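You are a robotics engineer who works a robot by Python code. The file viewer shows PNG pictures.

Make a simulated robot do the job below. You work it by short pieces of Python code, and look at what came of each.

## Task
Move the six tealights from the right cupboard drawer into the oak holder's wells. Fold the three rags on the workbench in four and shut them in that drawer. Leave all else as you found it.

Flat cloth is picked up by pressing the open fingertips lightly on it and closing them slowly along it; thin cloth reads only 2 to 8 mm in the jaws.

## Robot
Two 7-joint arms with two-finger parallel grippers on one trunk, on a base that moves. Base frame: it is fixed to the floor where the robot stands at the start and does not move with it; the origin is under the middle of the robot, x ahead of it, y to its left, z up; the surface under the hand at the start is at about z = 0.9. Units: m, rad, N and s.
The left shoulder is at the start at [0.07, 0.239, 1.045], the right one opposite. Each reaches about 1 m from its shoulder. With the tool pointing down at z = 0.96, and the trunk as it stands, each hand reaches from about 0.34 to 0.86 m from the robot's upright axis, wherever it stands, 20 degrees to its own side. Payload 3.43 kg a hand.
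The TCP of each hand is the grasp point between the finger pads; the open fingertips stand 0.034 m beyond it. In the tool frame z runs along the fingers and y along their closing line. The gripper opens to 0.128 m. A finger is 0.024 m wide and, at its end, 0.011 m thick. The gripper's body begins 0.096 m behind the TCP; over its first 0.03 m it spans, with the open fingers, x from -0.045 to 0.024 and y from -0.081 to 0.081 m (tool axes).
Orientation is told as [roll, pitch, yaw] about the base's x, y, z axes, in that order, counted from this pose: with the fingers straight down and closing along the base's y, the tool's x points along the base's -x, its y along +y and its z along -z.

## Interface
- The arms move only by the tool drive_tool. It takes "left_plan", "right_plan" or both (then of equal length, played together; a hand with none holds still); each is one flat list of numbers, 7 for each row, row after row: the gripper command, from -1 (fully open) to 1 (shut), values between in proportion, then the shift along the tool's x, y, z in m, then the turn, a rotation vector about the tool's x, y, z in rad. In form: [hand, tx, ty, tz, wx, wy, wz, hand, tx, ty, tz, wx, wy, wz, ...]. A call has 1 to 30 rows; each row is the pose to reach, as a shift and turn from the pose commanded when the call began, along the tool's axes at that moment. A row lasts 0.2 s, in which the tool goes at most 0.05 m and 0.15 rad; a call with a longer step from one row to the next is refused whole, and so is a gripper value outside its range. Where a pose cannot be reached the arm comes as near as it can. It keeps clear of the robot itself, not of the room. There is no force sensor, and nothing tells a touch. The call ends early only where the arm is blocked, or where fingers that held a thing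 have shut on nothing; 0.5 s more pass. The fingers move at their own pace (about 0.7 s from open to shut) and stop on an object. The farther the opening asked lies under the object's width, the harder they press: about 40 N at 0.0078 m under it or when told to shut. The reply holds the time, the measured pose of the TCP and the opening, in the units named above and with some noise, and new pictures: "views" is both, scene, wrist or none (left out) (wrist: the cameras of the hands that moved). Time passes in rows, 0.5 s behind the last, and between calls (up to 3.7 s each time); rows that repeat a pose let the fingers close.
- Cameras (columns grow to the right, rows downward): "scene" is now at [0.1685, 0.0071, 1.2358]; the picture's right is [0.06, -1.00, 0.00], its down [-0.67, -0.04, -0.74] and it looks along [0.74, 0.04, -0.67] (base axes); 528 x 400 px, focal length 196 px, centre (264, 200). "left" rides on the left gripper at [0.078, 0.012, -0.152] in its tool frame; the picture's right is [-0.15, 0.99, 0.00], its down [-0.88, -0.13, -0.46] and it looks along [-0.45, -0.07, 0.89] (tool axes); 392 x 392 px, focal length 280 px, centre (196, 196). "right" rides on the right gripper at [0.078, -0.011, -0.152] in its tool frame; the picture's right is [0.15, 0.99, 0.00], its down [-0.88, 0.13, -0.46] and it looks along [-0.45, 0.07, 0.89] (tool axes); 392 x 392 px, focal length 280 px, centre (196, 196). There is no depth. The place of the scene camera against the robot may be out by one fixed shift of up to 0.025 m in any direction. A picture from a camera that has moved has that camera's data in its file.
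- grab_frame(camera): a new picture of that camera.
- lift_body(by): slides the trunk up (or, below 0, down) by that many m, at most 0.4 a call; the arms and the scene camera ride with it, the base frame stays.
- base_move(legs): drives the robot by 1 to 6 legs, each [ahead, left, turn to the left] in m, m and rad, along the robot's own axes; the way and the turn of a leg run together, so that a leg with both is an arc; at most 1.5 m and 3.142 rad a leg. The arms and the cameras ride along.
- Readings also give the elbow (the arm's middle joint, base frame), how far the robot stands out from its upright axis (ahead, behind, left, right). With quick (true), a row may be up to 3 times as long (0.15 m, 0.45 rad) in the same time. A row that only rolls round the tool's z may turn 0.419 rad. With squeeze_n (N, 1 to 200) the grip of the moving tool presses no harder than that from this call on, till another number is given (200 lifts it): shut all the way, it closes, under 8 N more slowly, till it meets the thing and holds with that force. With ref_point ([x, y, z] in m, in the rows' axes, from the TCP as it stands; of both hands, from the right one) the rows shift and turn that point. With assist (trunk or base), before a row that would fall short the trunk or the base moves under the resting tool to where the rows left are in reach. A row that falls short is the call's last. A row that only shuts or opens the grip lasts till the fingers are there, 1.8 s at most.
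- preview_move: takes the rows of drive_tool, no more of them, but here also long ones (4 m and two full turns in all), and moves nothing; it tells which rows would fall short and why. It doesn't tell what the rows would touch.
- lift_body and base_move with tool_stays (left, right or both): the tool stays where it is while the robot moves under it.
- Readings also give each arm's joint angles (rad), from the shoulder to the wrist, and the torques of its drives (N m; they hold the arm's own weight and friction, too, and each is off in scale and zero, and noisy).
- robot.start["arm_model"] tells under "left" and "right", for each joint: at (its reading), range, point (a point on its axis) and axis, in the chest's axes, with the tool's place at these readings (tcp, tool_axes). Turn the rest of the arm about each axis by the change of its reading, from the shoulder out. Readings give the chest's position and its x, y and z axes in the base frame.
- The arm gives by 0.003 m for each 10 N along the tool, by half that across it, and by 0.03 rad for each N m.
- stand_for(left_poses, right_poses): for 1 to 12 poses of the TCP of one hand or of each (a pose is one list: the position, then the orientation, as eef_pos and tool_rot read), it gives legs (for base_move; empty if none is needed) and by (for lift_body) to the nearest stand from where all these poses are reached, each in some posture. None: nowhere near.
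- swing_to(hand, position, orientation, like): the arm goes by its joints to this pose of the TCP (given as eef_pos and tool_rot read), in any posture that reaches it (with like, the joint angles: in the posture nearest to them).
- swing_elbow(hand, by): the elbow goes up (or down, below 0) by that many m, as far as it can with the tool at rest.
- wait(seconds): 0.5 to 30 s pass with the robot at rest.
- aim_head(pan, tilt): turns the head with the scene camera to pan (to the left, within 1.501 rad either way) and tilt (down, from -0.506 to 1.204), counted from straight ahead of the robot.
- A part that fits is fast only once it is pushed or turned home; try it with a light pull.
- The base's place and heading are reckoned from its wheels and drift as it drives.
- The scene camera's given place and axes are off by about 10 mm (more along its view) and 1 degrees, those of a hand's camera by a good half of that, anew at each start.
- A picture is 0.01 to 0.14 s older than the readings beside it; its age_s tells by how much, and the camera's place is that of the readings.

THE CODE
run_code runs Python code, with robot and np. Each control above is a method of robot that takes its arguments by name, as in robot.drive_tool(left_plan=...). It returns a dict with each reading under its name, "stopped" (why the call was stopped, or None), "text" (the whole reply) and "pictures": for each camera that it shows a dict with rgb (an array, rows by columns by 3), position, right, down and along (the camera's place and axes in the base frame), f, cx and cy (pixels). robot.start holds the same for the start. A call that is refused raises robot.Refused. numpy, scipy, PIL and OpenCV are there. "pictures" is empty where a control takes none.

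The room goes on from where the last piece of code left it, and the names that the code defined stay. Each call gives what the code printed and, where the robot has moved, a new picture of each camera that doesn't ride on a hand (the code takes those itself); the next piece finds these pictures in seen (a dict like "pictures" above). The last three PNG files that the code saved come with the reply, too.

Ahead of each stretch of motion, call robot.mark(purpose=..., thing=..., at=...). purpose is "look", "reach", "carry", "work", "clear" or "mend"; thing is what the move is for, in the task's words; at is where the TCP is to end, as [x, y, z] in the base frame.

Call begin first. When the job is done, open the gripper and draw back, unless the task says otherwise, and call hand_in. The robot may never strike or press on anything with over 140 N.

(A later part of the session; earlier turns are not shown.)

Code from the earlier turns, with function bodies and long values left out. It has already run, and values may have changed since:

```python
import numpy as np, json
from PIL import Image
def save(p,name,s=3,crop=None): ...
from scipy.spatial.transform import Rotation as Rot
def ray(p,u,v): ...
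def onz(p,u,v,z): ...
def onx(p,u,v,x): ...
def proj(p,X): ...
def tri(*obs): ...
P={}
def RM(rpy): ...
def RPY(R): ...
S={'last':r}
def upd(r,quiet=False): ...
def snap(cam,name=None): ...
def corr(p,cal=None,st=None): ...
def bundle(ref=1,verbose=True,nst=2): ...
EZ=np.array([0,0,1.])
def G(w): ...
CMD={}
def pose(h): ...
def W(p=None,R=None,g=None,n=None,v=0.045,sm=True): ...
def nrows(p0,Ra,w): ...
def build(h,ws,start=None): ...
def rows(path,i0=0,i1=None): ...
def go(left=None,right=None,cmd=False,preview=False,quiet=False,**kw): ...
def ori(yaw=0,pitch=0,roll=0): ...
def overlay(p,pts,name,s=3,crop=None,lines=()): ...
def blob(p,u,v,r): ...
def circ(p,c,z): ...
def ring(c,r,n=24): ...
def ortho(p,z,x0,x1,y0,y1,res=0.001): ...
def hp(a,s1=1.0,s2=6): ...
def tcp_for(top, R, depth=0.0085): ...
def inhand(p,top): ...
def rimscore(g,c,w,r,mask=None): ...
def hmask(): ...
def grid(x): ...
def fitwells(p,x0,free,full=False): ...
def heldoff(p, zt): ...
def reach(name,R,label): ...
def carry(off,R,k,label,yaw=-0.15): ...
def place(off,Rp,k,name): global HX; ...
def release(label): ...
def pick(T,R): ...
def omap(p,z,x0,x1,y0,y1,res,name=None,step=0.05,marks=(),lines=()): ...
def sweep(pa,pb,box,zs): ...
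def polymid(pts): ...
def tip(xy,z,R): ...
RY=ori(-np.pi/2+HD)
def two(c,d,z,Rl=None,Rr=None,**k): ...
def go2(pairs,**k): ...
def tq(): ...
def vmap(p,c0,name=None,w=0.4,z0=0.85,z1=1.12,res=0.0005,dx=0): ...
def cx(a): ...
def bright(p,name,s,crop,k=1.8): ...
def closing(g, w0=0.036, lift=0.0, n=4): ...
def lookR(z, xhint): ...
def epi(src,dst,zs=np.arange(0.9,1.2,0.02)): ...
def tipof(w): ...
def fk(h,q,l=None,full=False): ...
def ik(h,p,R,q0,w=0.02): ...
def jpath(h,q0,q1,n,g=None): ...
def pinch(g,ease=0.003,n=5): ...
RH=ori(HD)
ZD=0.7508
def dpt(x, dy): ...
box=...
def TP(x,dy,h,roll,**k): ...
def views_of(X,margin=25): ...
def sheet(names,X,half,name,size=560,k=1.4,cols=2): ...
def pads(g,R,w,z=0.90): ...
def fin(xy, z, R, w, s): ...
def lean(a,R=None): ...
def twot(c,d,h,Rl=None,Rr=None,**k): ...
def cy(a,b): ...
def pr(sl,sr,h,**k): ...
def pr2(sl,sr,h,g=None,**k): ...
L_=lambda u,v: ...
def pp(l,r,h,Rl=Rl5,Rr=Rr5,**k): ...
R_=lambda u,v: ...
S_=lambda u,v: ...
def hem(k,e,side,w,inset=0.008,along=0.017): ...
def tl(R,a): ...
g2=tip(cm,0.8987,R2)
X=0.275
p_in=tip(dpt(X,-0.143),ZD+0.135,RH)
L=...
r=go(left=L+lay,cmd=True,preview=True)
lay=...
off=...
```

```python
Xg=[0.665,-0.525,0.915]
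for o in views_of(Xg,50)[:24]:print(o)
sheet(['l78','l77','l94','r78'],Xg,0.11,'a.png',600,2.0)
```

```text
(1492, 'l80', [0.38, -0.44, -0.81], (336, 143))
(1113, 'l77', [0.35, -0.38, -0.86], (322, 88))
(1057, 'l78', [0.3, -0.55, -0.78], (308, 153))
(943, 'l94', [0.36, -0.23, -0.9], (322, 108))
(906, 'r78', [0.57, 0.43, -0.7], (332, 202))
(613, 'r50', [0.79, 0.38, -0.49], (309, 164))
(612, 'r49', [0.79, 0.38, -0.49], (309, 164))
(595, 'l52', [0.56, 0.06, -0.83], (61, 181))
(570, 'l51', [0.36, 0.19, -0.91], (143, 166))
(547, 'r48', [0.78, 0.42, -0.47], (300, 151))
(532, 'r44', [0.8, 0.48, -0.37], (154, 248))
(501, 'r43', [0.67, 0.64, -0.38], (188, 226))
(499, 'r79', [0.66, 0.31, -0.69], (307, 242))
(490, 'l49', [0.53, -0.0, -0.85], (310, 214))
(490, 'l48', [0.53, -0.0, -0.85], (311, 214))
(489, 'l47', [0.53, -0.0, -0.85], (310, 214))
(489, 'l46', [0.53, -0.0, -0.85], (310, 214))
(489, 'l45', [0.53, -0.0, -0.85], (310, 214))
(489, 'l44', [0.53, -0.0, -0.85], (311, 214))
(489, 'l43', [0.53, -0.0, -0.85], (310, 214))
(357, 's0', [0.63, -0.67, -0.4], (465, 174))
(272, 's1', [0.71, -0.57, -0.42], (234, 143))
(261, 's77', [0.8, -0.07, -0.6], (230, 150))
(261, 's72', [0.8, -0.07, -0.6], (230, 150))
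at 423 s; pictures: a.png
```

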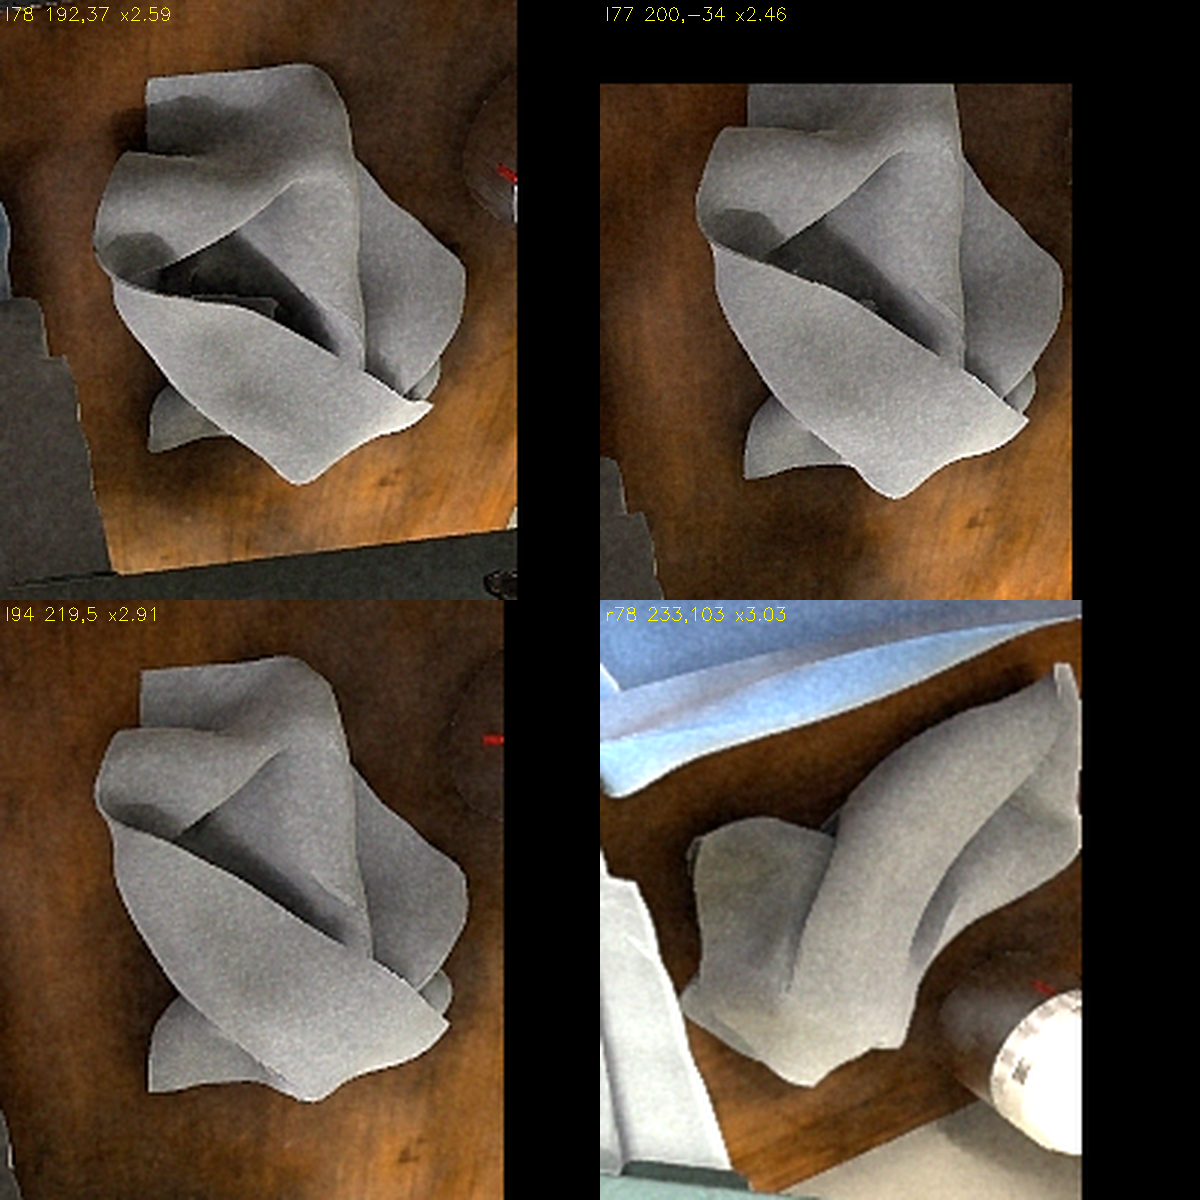

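```python
a=bright(P['l80'],None,3.5,(212,0,392,255),2.6);b=bright(P['l86'],None,3.5,(255,0,392,255),2.6)
Image.fromarray(np.hstack([a,b])).save('a.png')
a=bright(P['l70'],None,4,(240,0,392,140),2.6);b=bright(P['l71'],None,4,(290,0,392,140),2.6)
Image.fromarray(np.hstack([a,b])).save('b.png')
sheet(['r50','l51','r43','r79'],Xg,0.11,'c.png',560,1.8)
C_={k:corr(P[k]) for k in('l78','l77','l94','r78','l80','s100')}
a78=lambda u,v:(C_['l78'],192+u/2.59,37+v/2.59);a77=lambda u,v:(C_['l77'],200+(u-600)/2.46,-34+v/2.46);a94=lambda u,v:(C_['l94'],219+u/2.91,5+(v-600)/2.91);b78=lambda u,v:(C_['r78'],233+(u-600)/3.03,103+(v-600)/3.03)
print('G1',tri(a78(147,80),a94(141,671),b78(1057,664)))
print('G2',tri(a78(432,405),a94(449,1024),a77(1027,420)),tri(a78(432,405),a94(449,1024),a77(1027,420),b78(812,1087)),tri(a78(432,405),a94(449,1024),a77(1027,420),b78(900,1047)))
print('tip',tri(a78(150,452),a94(149,1092),a77(746,479)))
print('bend',tri(a78(300,484),a94(312,1102),a77(895,498)))
print('loop',tri(a78(97,245),a94(97,795),a77(698,205)))
```

```text
G1 (array([ 0.6162, -0.4405,  0.8998]), [0.0016, 0.0015, 0.003])
G2 (array([ 0.7165, -0.5809,  0.9229]), [0.0002, 0.0005, 0.0002]) (array([ 0.7165, -0.5806,  0.9236]), [0.0006, 0.0002, 0.0006, 0.001]) (array([ 0.698 , -0.5604,  0.9501]), [0.0055, 0.0077, 0.0016, 0.0059])
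tip (array([ 0.6051, -0.5907,  0.9124]), [0.0003, 0.0002, 0.0005])
bend (array([ 0.6589, -0.5938,  0.941 ]), [0.0003, 0.0003, 0.0001])
loop (array([ 0.5922, -0.4721,  0.94  ]), [0.0007, 0.0007, 0.0011])
at 423 s; pictures: a.png, b.png, c.png
```

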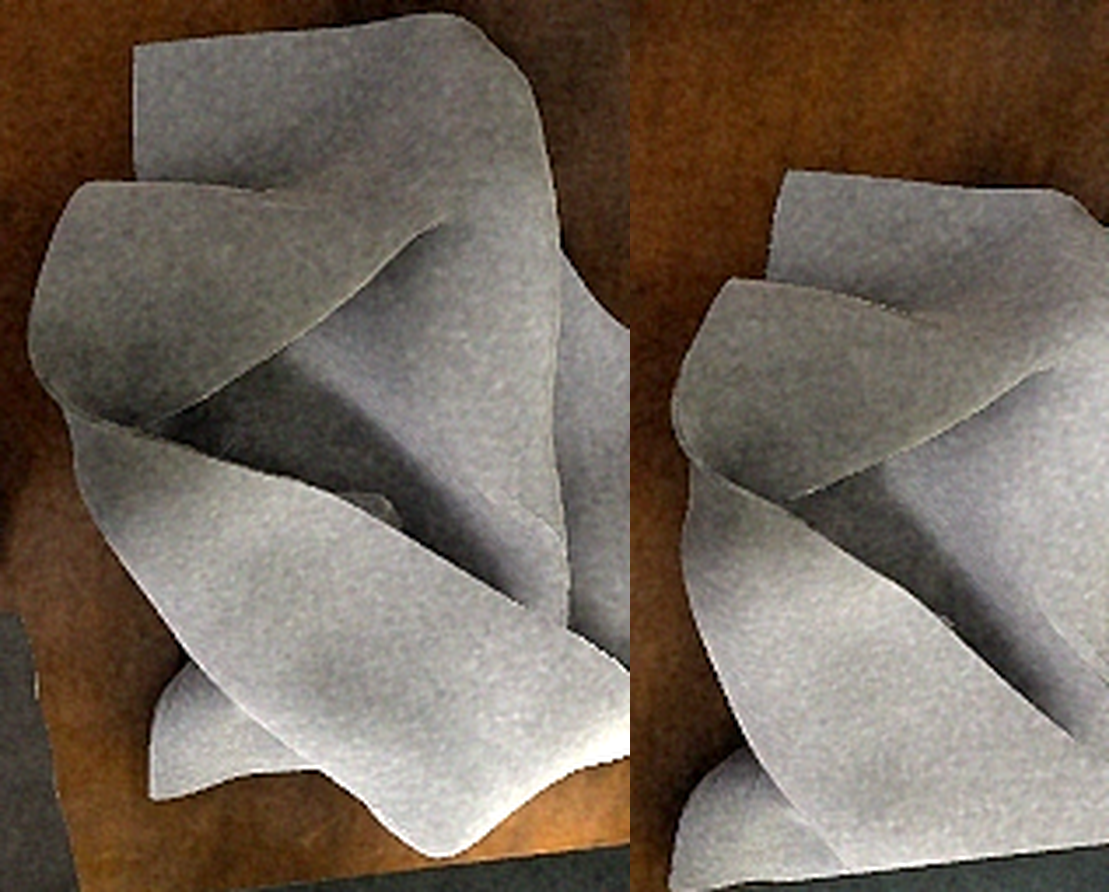

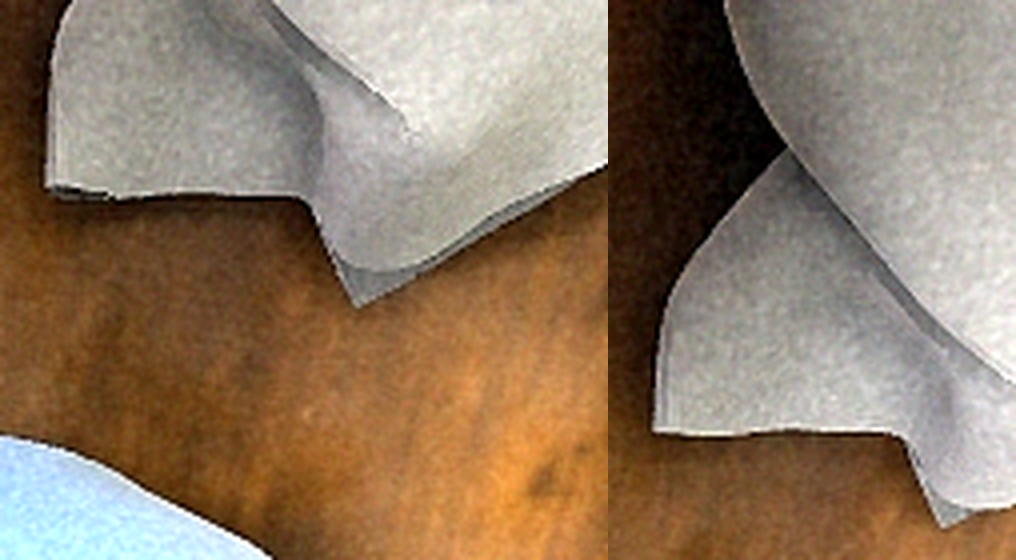

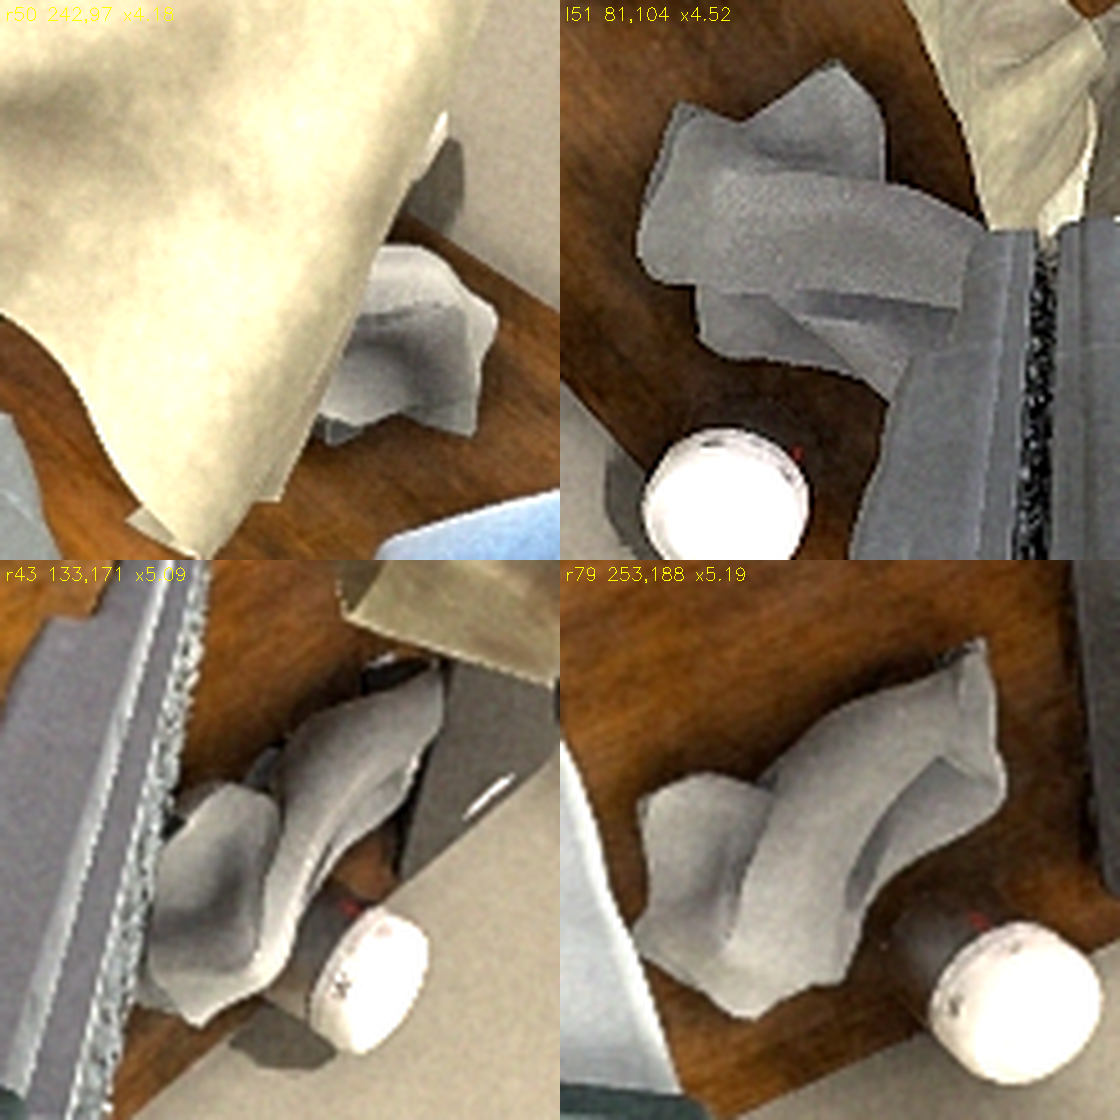

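```python
C_.update({k:corr(P[k]) for k in('l86','l93')})
a80=lambda u,v:(C_['l80'],212+u/3.5,v/3.5);a86=lambda u,v:(C_['l86'],255+(u-630)/3.5,v/3.5)
G1=tri(a78(147,80),a94(141,671),a80(134,47),a86(788,171));print('G1',G1)
print('overhang',tri(a78(122,153),a94(116,731),a80(84,183),a86(731,279),a77(724,129)))
print('overhang far',tri(a78(195,158),a94(205,735),a80(270,190)))
for n_,u,v,z in(('a',134,175,.90),('b',300,35,.90),('b2',400,20,.905)): print(n_,onz(*a80(u,v),z).round(4))
print('scale',onz(C_['l78'],340/2,86/2,0.905).round(4),onz(C_['l78'],500/2,68/2,0.905).round(4),onz(C_['l78'],287/2,20/2,0.905).round(4))
g1_=G1[0];Rg=ori(-np.pi/2+0.03);w=0.036
cg=np.array([g1_[0]+0.008+w/2,g1_[1]-0.0085])
overlay(P['l80'],[g1_],'a.png',4,(212,0,392,180),lines=pads(np.r_[cg,.9],Rg,w,0.90)+pads(np.r_[cg,.9],Rg,w,0.925))
```

```text
G1 (array([ 0.6175, -0.4409,  0.901 ]), [0.0001, 0.0001, 0.0, 0.0002])
overhang (array([ 0.6055, -0.457 ,  0.9137]), [0.0005, 0.0008, 0.0002, 0.0002, 0.0007])
overhang far (array([ 0.6315, -0.4631,  0.9174]), [0.0036, 0.0014, 0.0022])
a [ 0.6158 -0.4594  0.9   ]
b [ 0.6441 -0.4448  0.9   ]
b2 [ 0.6579 -0.4456  0.905 ]
scale [ 0.5602 -0.4094  0.905 ] [ 0.6196 -0.4159  0.905 ] [ 0.5474 -0.3856  0.905 ]
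at 423 s; pictures: a.png
```

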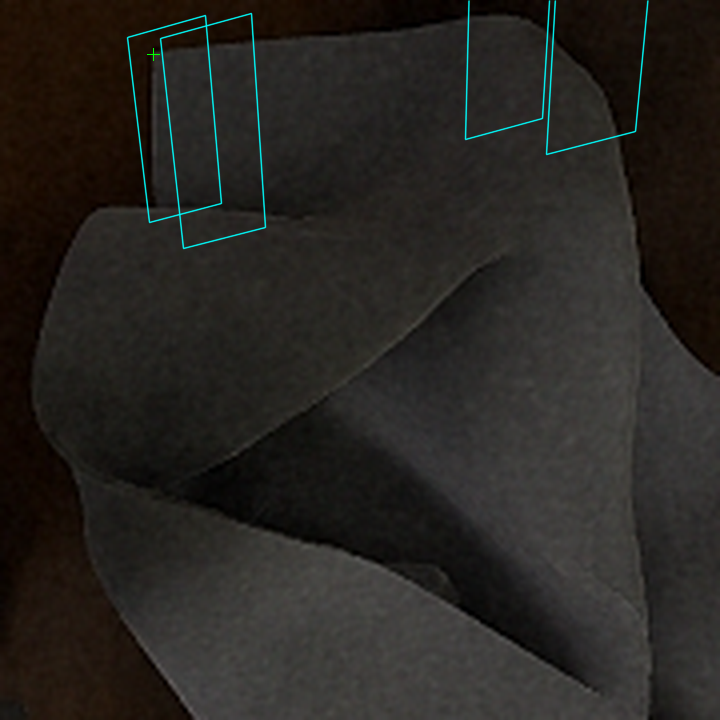

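```python
w0=0.003
Ra=ori(-np.pi/2-0.05,0,0.25);Rb=ori(-np.pi/2+0.6,0,0.25)
Fa=np.array([g1_[0]+0.0095,g1_[1]-0.0035]);Fb=np.array([0.44,-0.485])
pa=fin(Fa,0.8997,Ra,w0,-1);pb=fin(Fb,0.8997,Rb,w0,-1)
Rmid=ori(-np.pi/2+0.2,0,0.25)
L=[W((0.31,0.0,1.05),ori(-0.3),g=G(w0)),W((0.47,-0.27,1.06),ori(-1.15,0,0.15)),W(pa+[-0.01,0.012,0.055],Ra),W(pa+[0,0.003,0.012],n=2),W(pa,n=2,sm=False)]
D_=[W(fin(Fa+[-0.04,-0.004],0.8997,Rmid,w0,-1),Rmid,n=3),W(pb,Rb,n=7,sm=False)]
r=go(left=L+D_,cmd=True,preview=True)
if 'every row' in r['text']:
    robot.mark(purpose='reach',thing='grey rag, near corner',at=pa.round(4).tolist())
    go(left=L,cmd=True,views='none')
    snap('left','l101')
    robot.mark(purpose='work',thing='grey rag, draw it open',at=pb.round(4).tolist())
    go(left=D_,cmd=True,views='none')
    snap('left','l102');snap('scene','s102');snap('right','r102')
    bright(P['l101'],'l0.png',2,(0,0,392,392),2);bright(P['l102'],'l.png',2.5,(0,0,392,392),2);bright(P['s102'],'s.png',9,(190,120,300,200),1.7);print()
```

```text
rows 30 every row is in reach
t 427.5 stopped None | base [-0.1139, -0.4305, -0.054] chest z 1.2213
  left [0.6246, -0.4456, 0.9376] [0.251, 0.003, -1.62] gap 0.0019 q [1.471, 0.244, -1.546, 1.333, 1.246, -1.435, -0.457] elb [0.392, -0.149, 1.18]
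  right [0.5593, -0.7898, 1.1004] [0.002, -0.002, -1.625] gap 0.0355 q [1.984, 0.686, -1.974, 1.381, -1.241, 1.503, -0.953] elb [0.252, -0.942, 1.351]
t 430.1 stopped None | base [-0.1139, -0.4306, -0.054] chest z 1.2238
  left [0.4388, -0.4881, 0.9374] [0.258, -0.002, -0.974] gap 0.0016 q [1.445, 0.169, -1.573, 1.806, 1.243, -1.744, 0.703] elb [0.393, -0.182, 1.17]
  right [0.5598, -0.7899, 1.0999] [0.002, -0.002, -1.625] gap 0.0355 q [1.979, 0.684, -1.976, 1.381, -1.243, 1.499, -0.953] elb [0.253, -0.941, 1.352]
at 430 s; pictures: scene, l0.png, l.png, s.png
```

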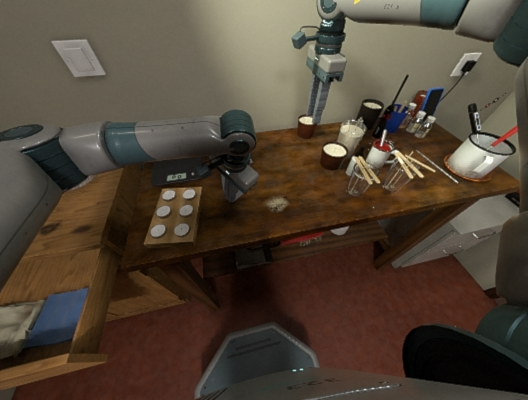

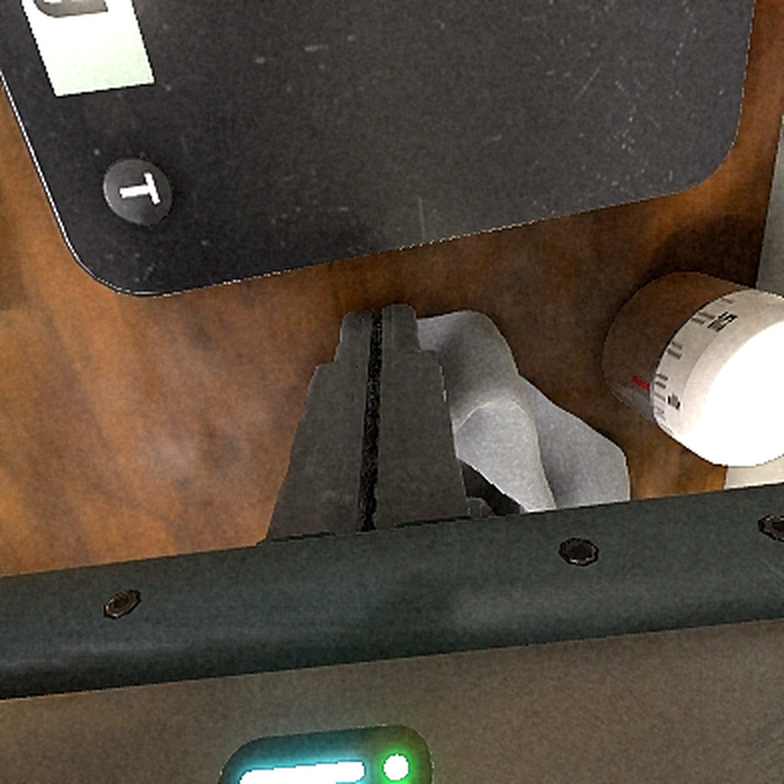

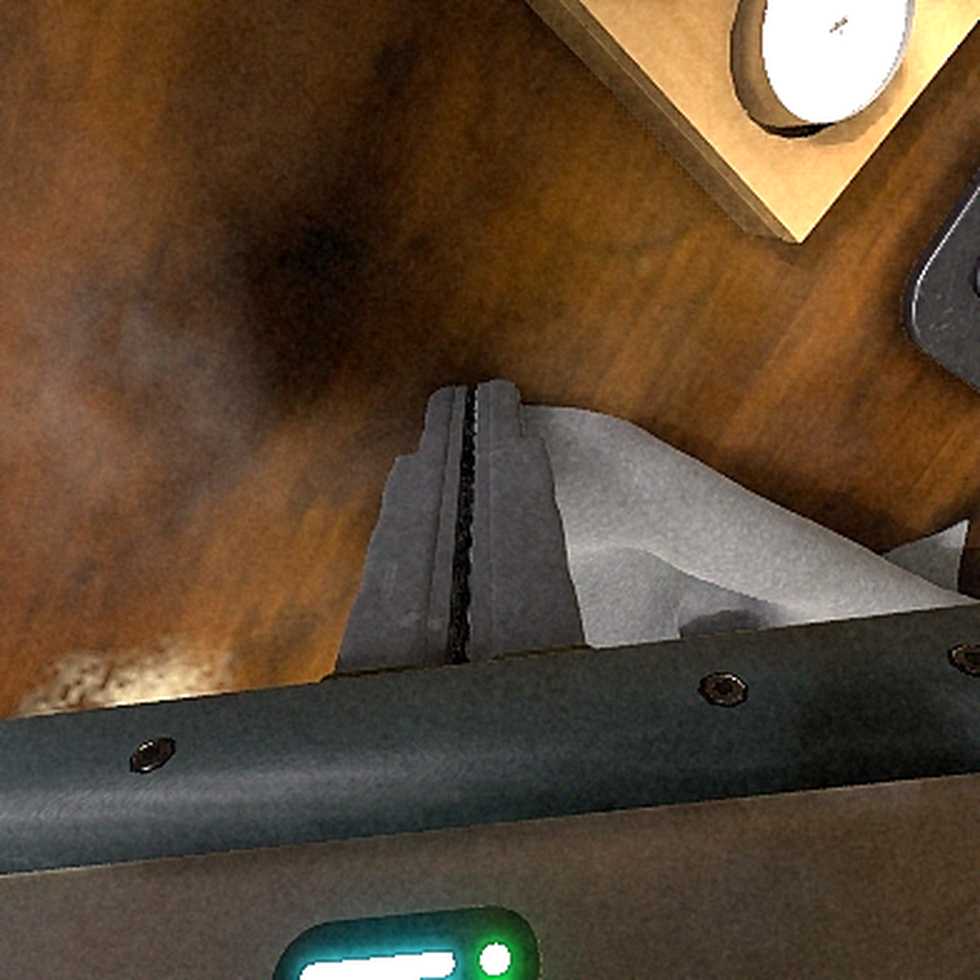

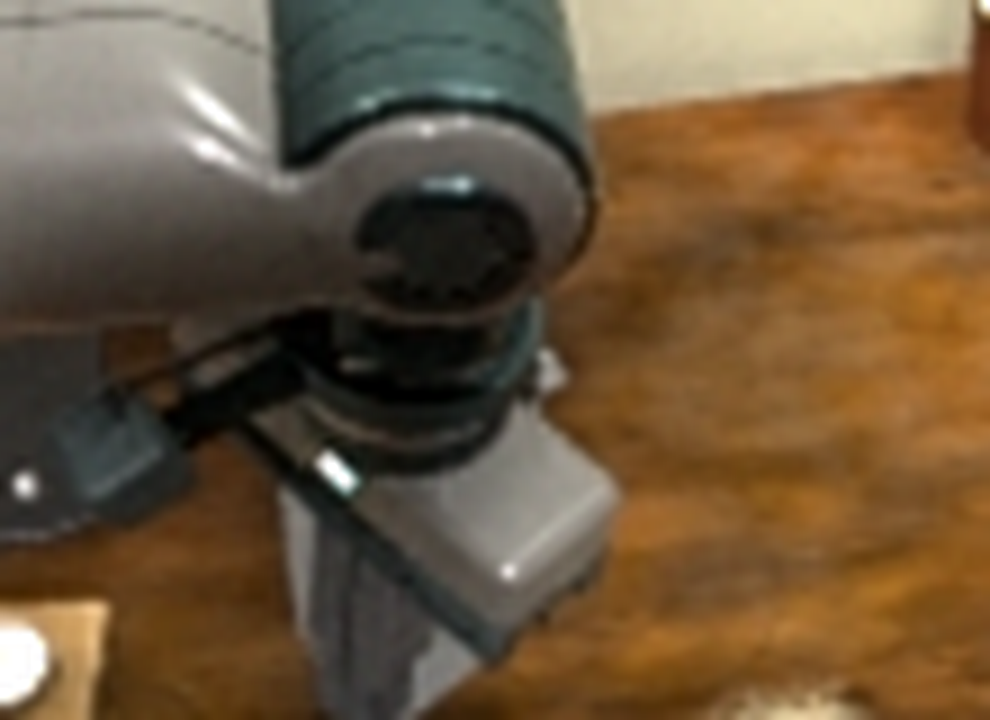

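```python
robot.mark(purpose='reach',thing='grey rag, second corner',at=[0.615,-0.64,1.06])
go(right=[W((0.615,-0.645,1.06),ori(-0.15),g=G(0.036))],cmd=True,views='none')
snap('right','r103');bright(P['r103'],'r.png',4,(150,0,392,290),1.5);print()
```

```text
t 433.0 stopped None | base [-0.1138, -0.4306, -0.054] chest z 1.2234
  left [0.4387, -0.4881, 0.9375] [0.255, 0.0, -0.974] gap 0.0016 q [1.445, 0.168, -1.573, 1.806, 1.248, -1.744, 0.703] elb [0.393, -0.182, 1.17]
  right [0.6142, -0.6443, 1.0597] [-0.004, 0.002, -0.145] gap 0.0355 q [1.805, 0.396, -1.817, 1.182, -1.316, 1.513, -2.302] elb [0.33, -0.834, 1.311]
at 433 s; pictures: scene, r.png
```

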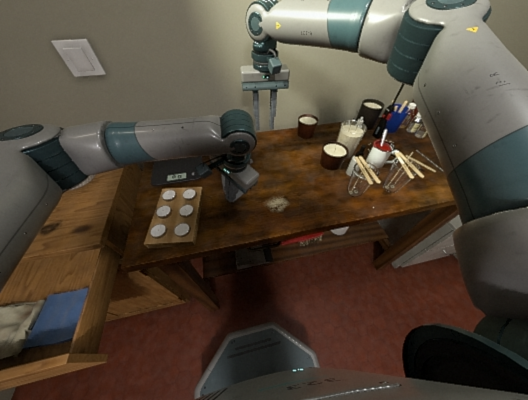

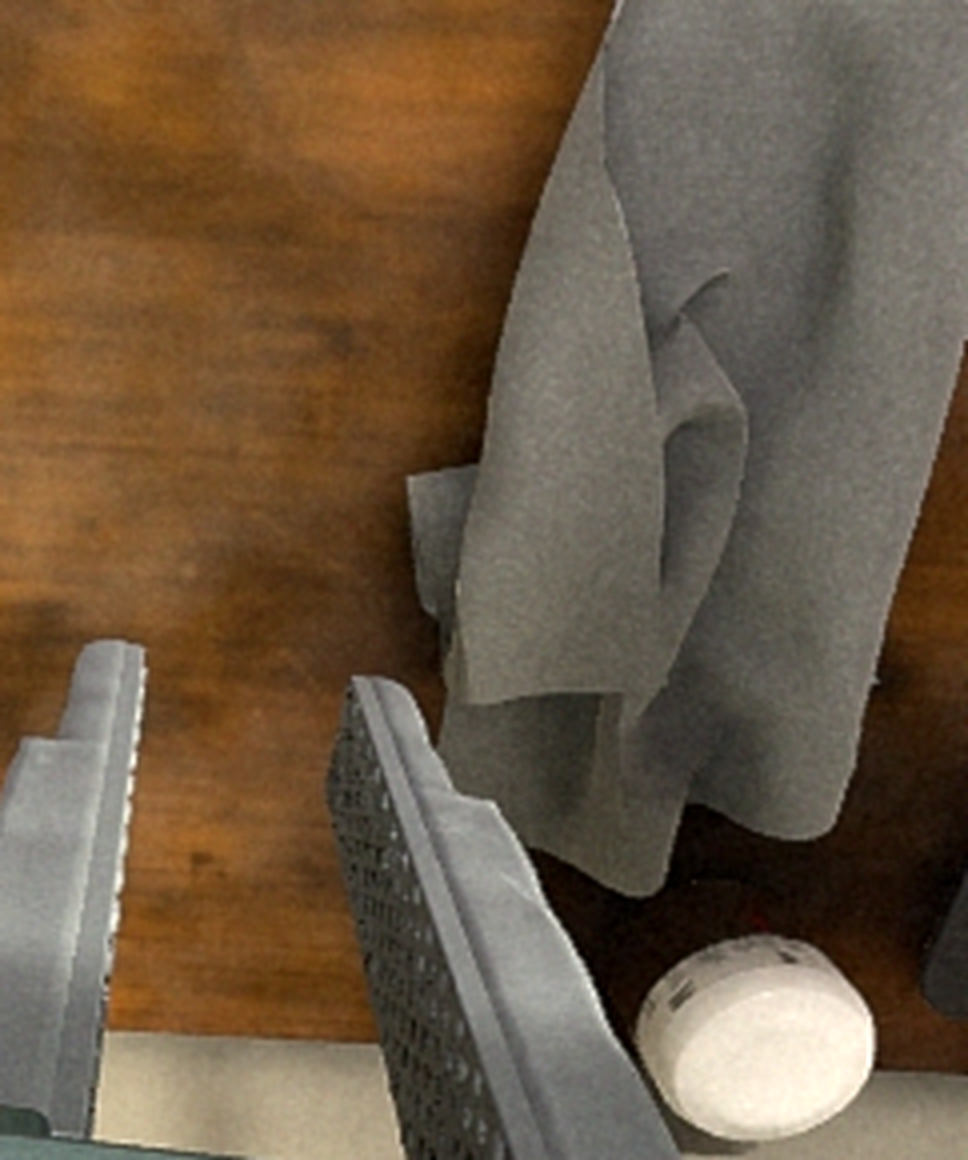

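```python
w=0.036;Rc=ori(-np.pi/2+0.6);Rb2=ori(-np.pi/2+0.6,0,0.2)
g1=fin(Fb,0.8983,Rc,w,-1)
robot.mark(purpose='reach',thing='grey rag, near corner',at=g1.round(4).tolist())
go(left=[W(fin(Fb,0.8994,Rb2,w,-1),Rb2,g=G(w),n=3,sm=False),W(g1,Rc,n=2,sm=False)]+pinch(g1,0.001,5),right=[W((0.585,-0.76,1.07),ori(-1.3),n=9)],cmd=True,views='none')
if S['last']['left_finger_gap']>0.001:
    L=[W(g1+[0.005,-0.003,0.05],n=2),W((0.49,-0.50,1.14),ori(-1.35)),W((0.50,-0.52,1.29),RY)]
    r=go(left=L,cmd=True,preview=True)
    if 'every row' in r['text']:
        robot.mark(purpose='work',thing='grey rag, hang it out',at=[0.50,-0.52,1.29])
        go(left=L,cmd=True,views='none')
snap('left','l104');snap('scene','s104');snap('right','r104')
bright(P['l104'],'l.png',2.5,(0,0,392,392),2);bright(P['s104'],'s.png',7,(180,40,320,200),1.5);save(P['r104'],'r.png',2)
```

```text
t 436.1 stopped None | base [-0.1138, -0.4306, -0.054] chest z 1.2239
  left [0.4588, -0.474, 0.9359] [0.004, -0.002, -0.97] gap 0.0013 q [1.395, 0.262, -1.466, 1.691, 1.401, -1.648, 0.499] elb [0.388, -0.142, 1.154]
  right [0.5846, -0.7596, 1.0697] [-0.002, 0.0, -1.295] gap 0.0355 q [1.899, 0.607, -1.941, 1.306, -1.267, 1.473, -1.271] elb [0.28, -0.915, 1.332]
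rows 10 every row is in reach
t 439.5 stopped None | base [-0.1139, -0.4306, -0.054] chest z 1.2228
  left [0.4987, -0.5213, 1.2905] [0.003, 0.003, -1.627] gap 0.0013 q [2.072, 0.044, -1.541, 1.107, 1.998, -1.829, -0.443] elb [0.342, -0.233, 1.43]
  right [0.5854, -0.7599, 1.0696] [-0.002, 0.0, -1.295] gap 0.0355 q [1.901, 0.607, -1.941, 1.302, -1.265, 1.477, -1.271] elb [0.281, -0.915, 1.331]
at 440 s; pictures: scene, l.png, s.png, r.png
```

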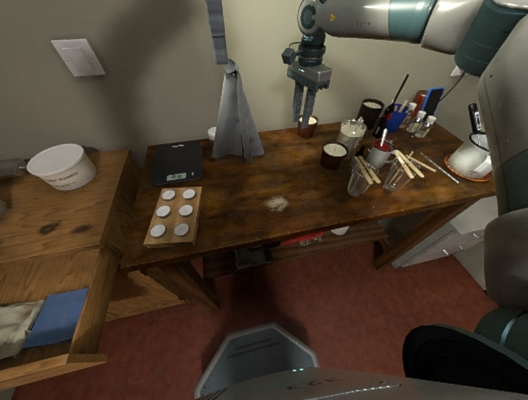

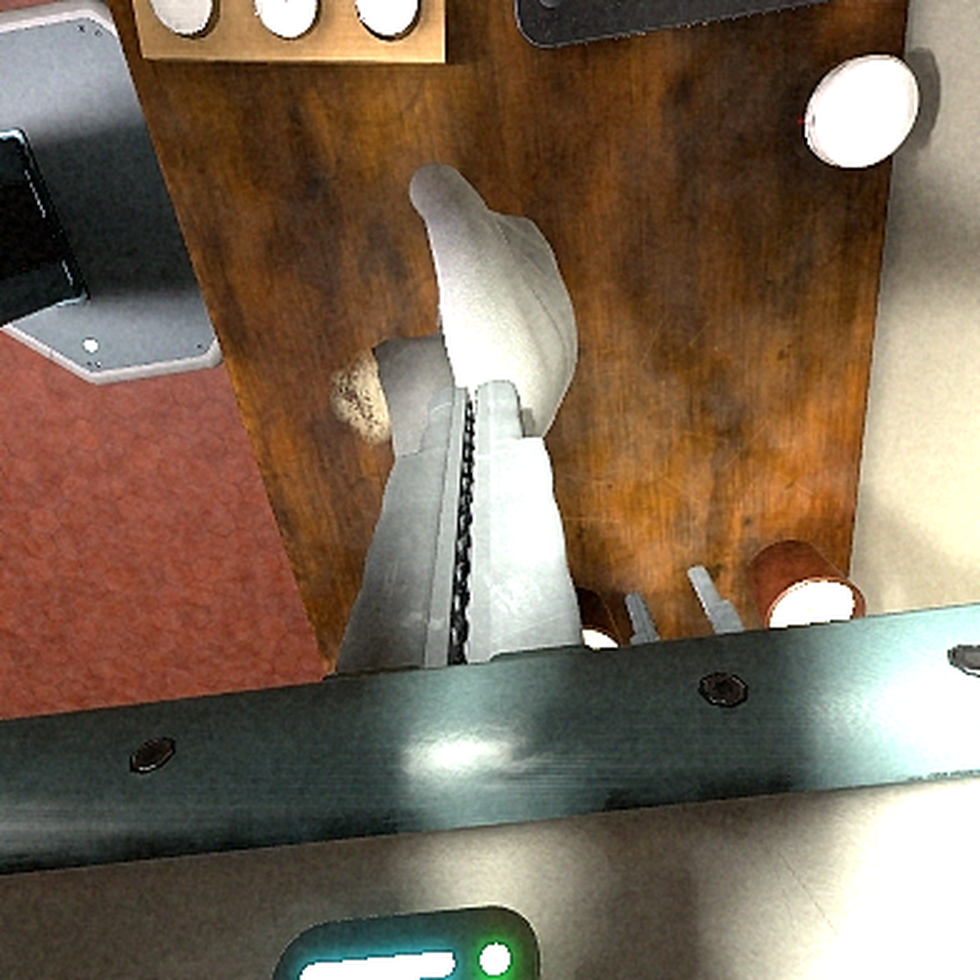

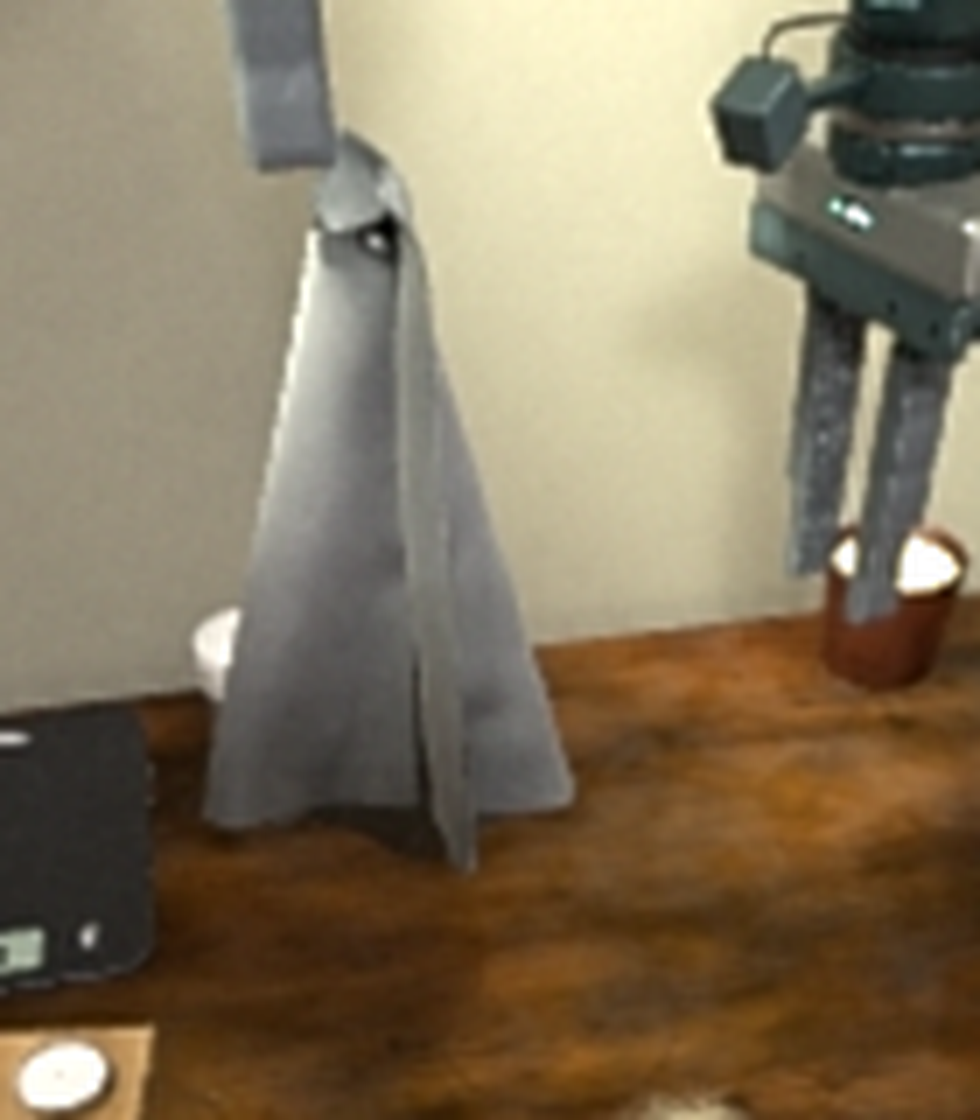

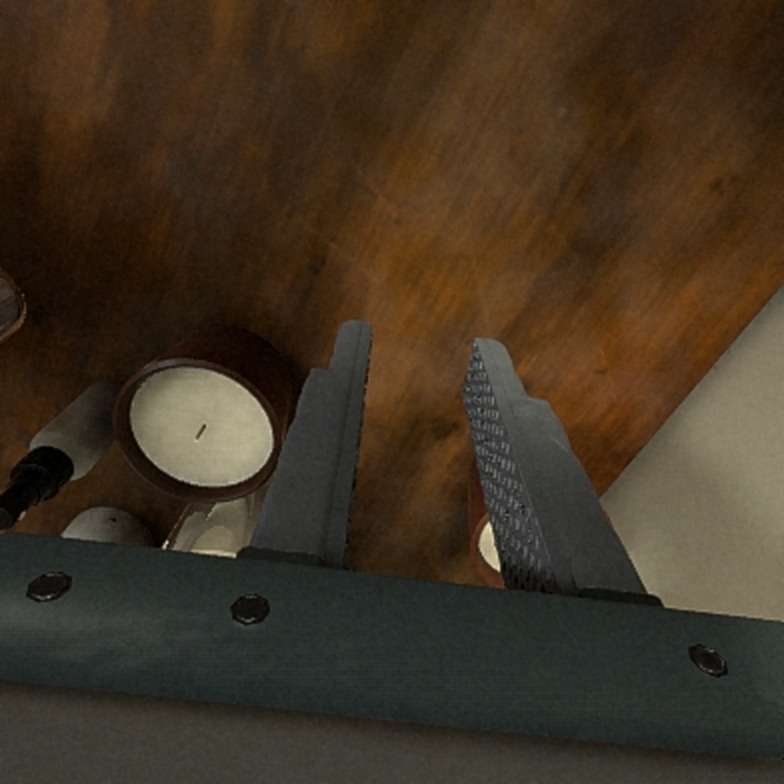

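```python
cl=corr(P['l104']);cs=corr(P['s104'])
S_=lambda u,v:(cs,180+u/7,40+v/7);L_=lambda u,v:(cl,u/2.5,v/2.5)
top=np.array([0.4987,-0.5213,1.256])
for n_,a,b in(('left',S_(212,820),L_(432,166)),('front',S_(465,870),L_(375,350)),('front2',S_(465,870),L_(395,450)),('notch',S_(330,805),L_(490,212))):
    t=tri(a,b);print(n_,t,np.linalg.norm(t[0]-top))
for x in(0.46,0.5,0.54):
    o,d=ray(cs,180+572/7,40+800/7);q=o+d*(x-o[0])/d[0];print(x,q.round(3),np.linalg.norm(q-top),(proj(cl,q)*2.5).round())
print(cs['position'])
bright(P['s104'],'s.png',11,(200,50,290,175),1.7);bright(P['l104'],'l.png',6,(130,50,260,220),1.2);print()
```

```text
left (array([ 0.4854, -0.4558,  1.0435]), [0.0026, 0.0026]) 0.22278404422342532
front (array([ 0.43  , -0.5439,  1.0439]), [0.0026, 0.0026]) 0.2240964600028884
front2 (array([ 0.4266, -0.5695,  1.0612]), [0.0318, 0.0318]) 0.21328865297247243
notch (array([ 0.5105, -0.4946,  1.0205]), [0.006, 0.006]) 0.23730846635487715
0.46 [ 0.46  -0.592  1.042] 0.228281705957827 [443. 411.]
0.5 [ 0.5   -0.603  1.01 ] 0.2595338062678712 [509. 397.]
0.54 [ 0.54  -0.614  0.977] 0.2969699523210461 [567. 385.]
[ 0.0361 -0.4731  1.3888]
at 440 s; pictures: s.png, l.png
```

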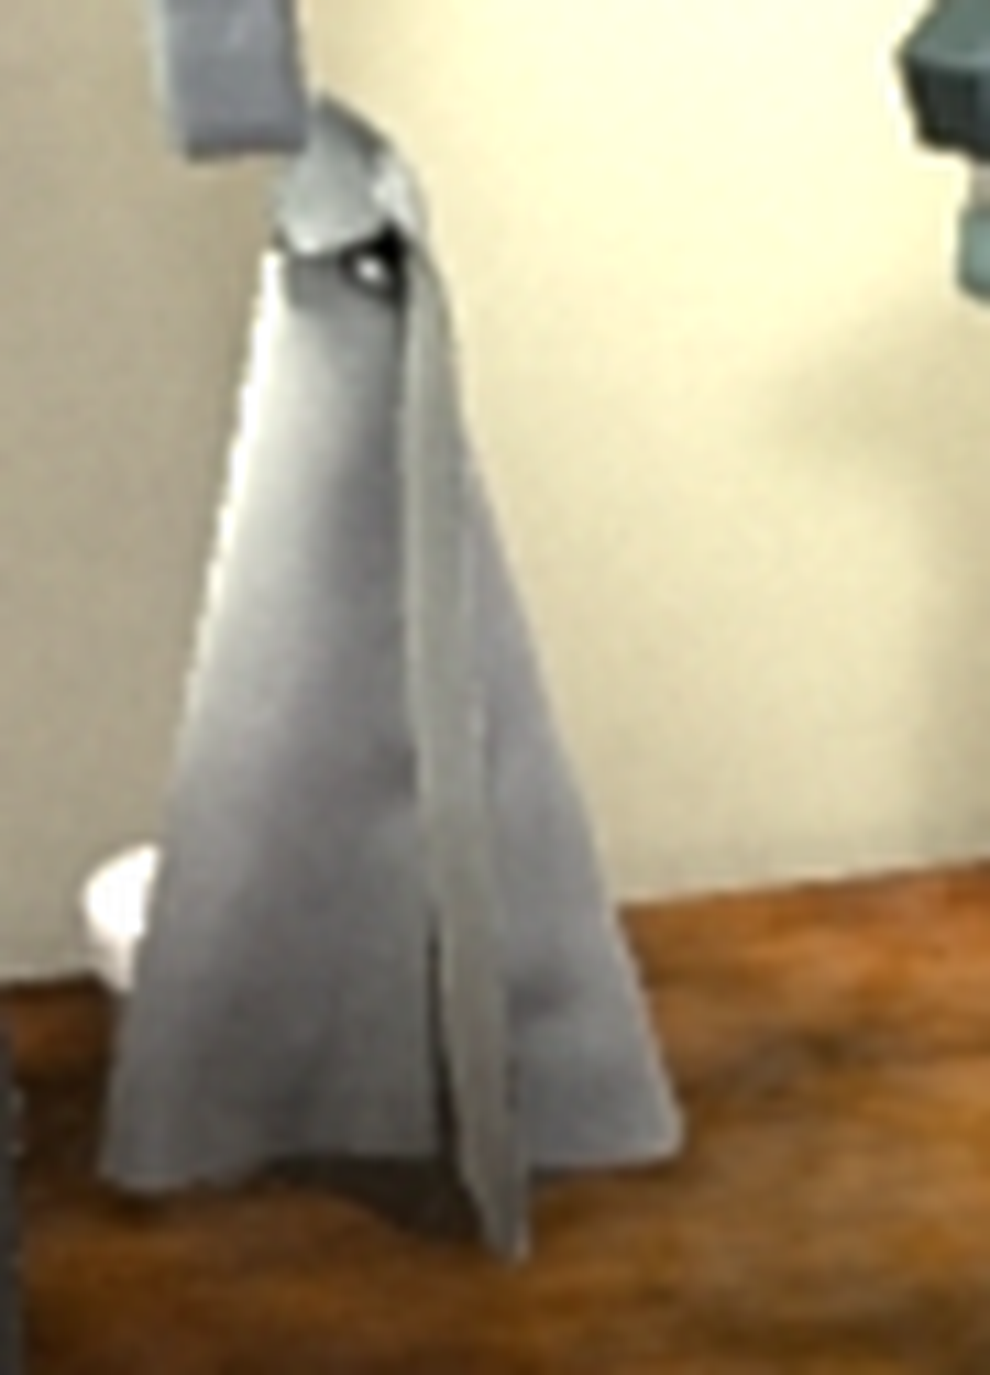

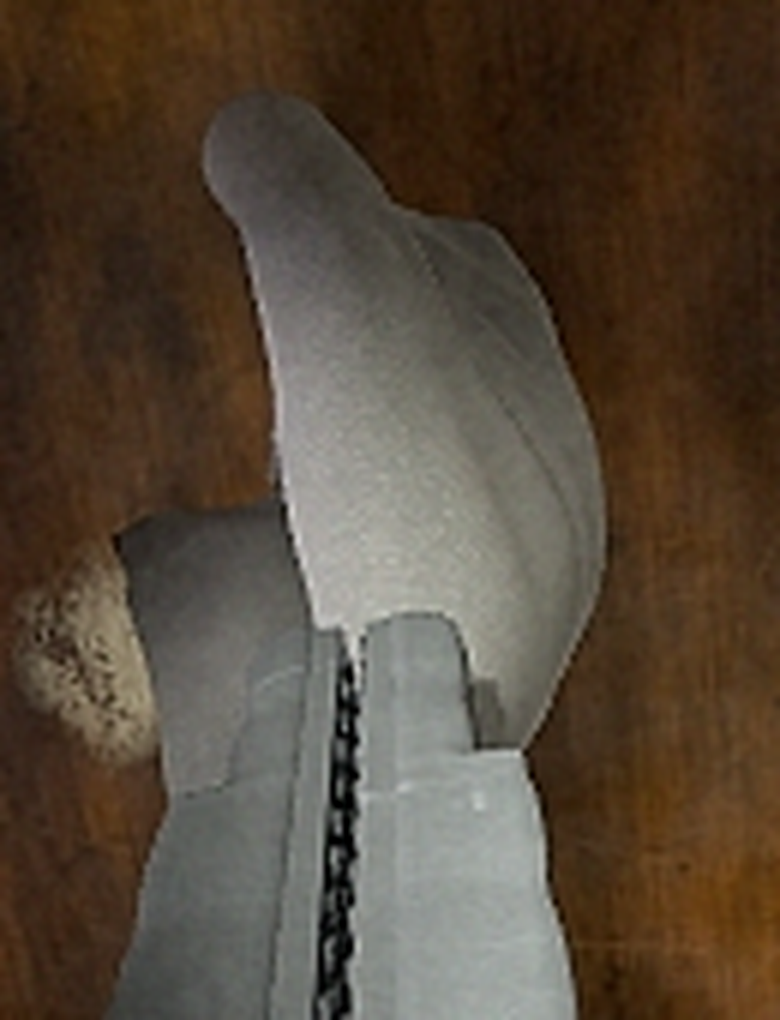

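```python
ang=np.radians(45);Q=Rot.from_euler('z',ang).as_matrix()
G2=top+Q@(np.array([0.430,-0.5439,1.0439])-top);out=Q@np.array([-0.99,-0.12,0]);print(G2,out)
zt=-out*np.cos(0.3)-EZ*np.sin(0.3);Rcl=lookR(zt,[0,0,1]);print(Rcl.round(2))
pcl=G2+Rcl[:,0]*0.016+zt*(0.03-0.034)
pre=pcl-zt*0.085
Rr=[W((0.50,-0.755,1.085),lookR([0.25,0.5,-0.83],[0,1,0.3])),W(pre,Rcl,g=G(0.05))]
fin_=twot((0.50,-0.62),0.215,0.26,lean(-0.1),RY)
r=go(left=[W(None,Q@RY,n=6)],right=Rr+[W(pcl),W(fin_[1]['p'],RY)],cmd=True,preview=True)
pth=build('right',Rr+[W(pcl),W(fin_[1]['p'],RY)],CMD['right'])
try:
    J=jpath('right',pth);print(np.round(J,2) if not isinstance(J,tuple) else J)
except Exception as e: print('err',e)
print([j['range'] for j in robot.start['arm_model']['right']['joints']] if 'joints' in robot.start['arm_model']['right'] else robot.start['arm_model']['right'])
```

```text
[ 0.4661 -0.5859  1.0439] [-0.6152 -0.7849  0.    ]
[[ 0.18  0.79  0.59]
 [ 0.23 -0.62  0.75]
 [ 0.96  0.   -0.3 ]]
rows 24 every row is in reach
err jpath() missing 2 required positional arguments: 'q1' and 'n'
{'at': [1.78512, 0.562, -1.46014, 2.00399, -1.31249, 1.69524, -1.67325], 'range': [[-1.15192, 2.96706], [-0.40143, 2.56563], [-2.56563, 2.56563], [0.03491, 2.51327], [-2.86234, 2.86234], [-2.00713, 2.00713], [-3.00197, 3.00197]], 'point': [[0.0659, -0.1639, 0.0005], [0.0659, -0.2401, 0.0005], [0.1721, -0.3086, 0.024], [0.436, -0.441, 0.0861], [0.4781, -0.3389, 0.1081], [0.5011, -0.113, 0.1368], [0.5015, -0.113, 0.0818]], 'axis': [[0.0, -1.0, -0.0006], [0.2164, 0.0006, -0.9763], [0.8262, -0.533, 0.1828], [-0.2726, -0.0941, 0.9575], [0.1008, 0.9869, 0.1257], [-0.9947, 0.1024, -0.0063], [0.0064, 0.0008, -1.0]], 'slides': [False, False, False, False, False, False, False], 'tcp': [0.5026, -0.1128, -0.0992], 'tool_axes':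 [[-1.0, 0.0001, -0.0064], [0.0001, 1.0, 0.0008], [0.0064, 0.0008, -1.0]]}
at 444 s; pictures: scene
```

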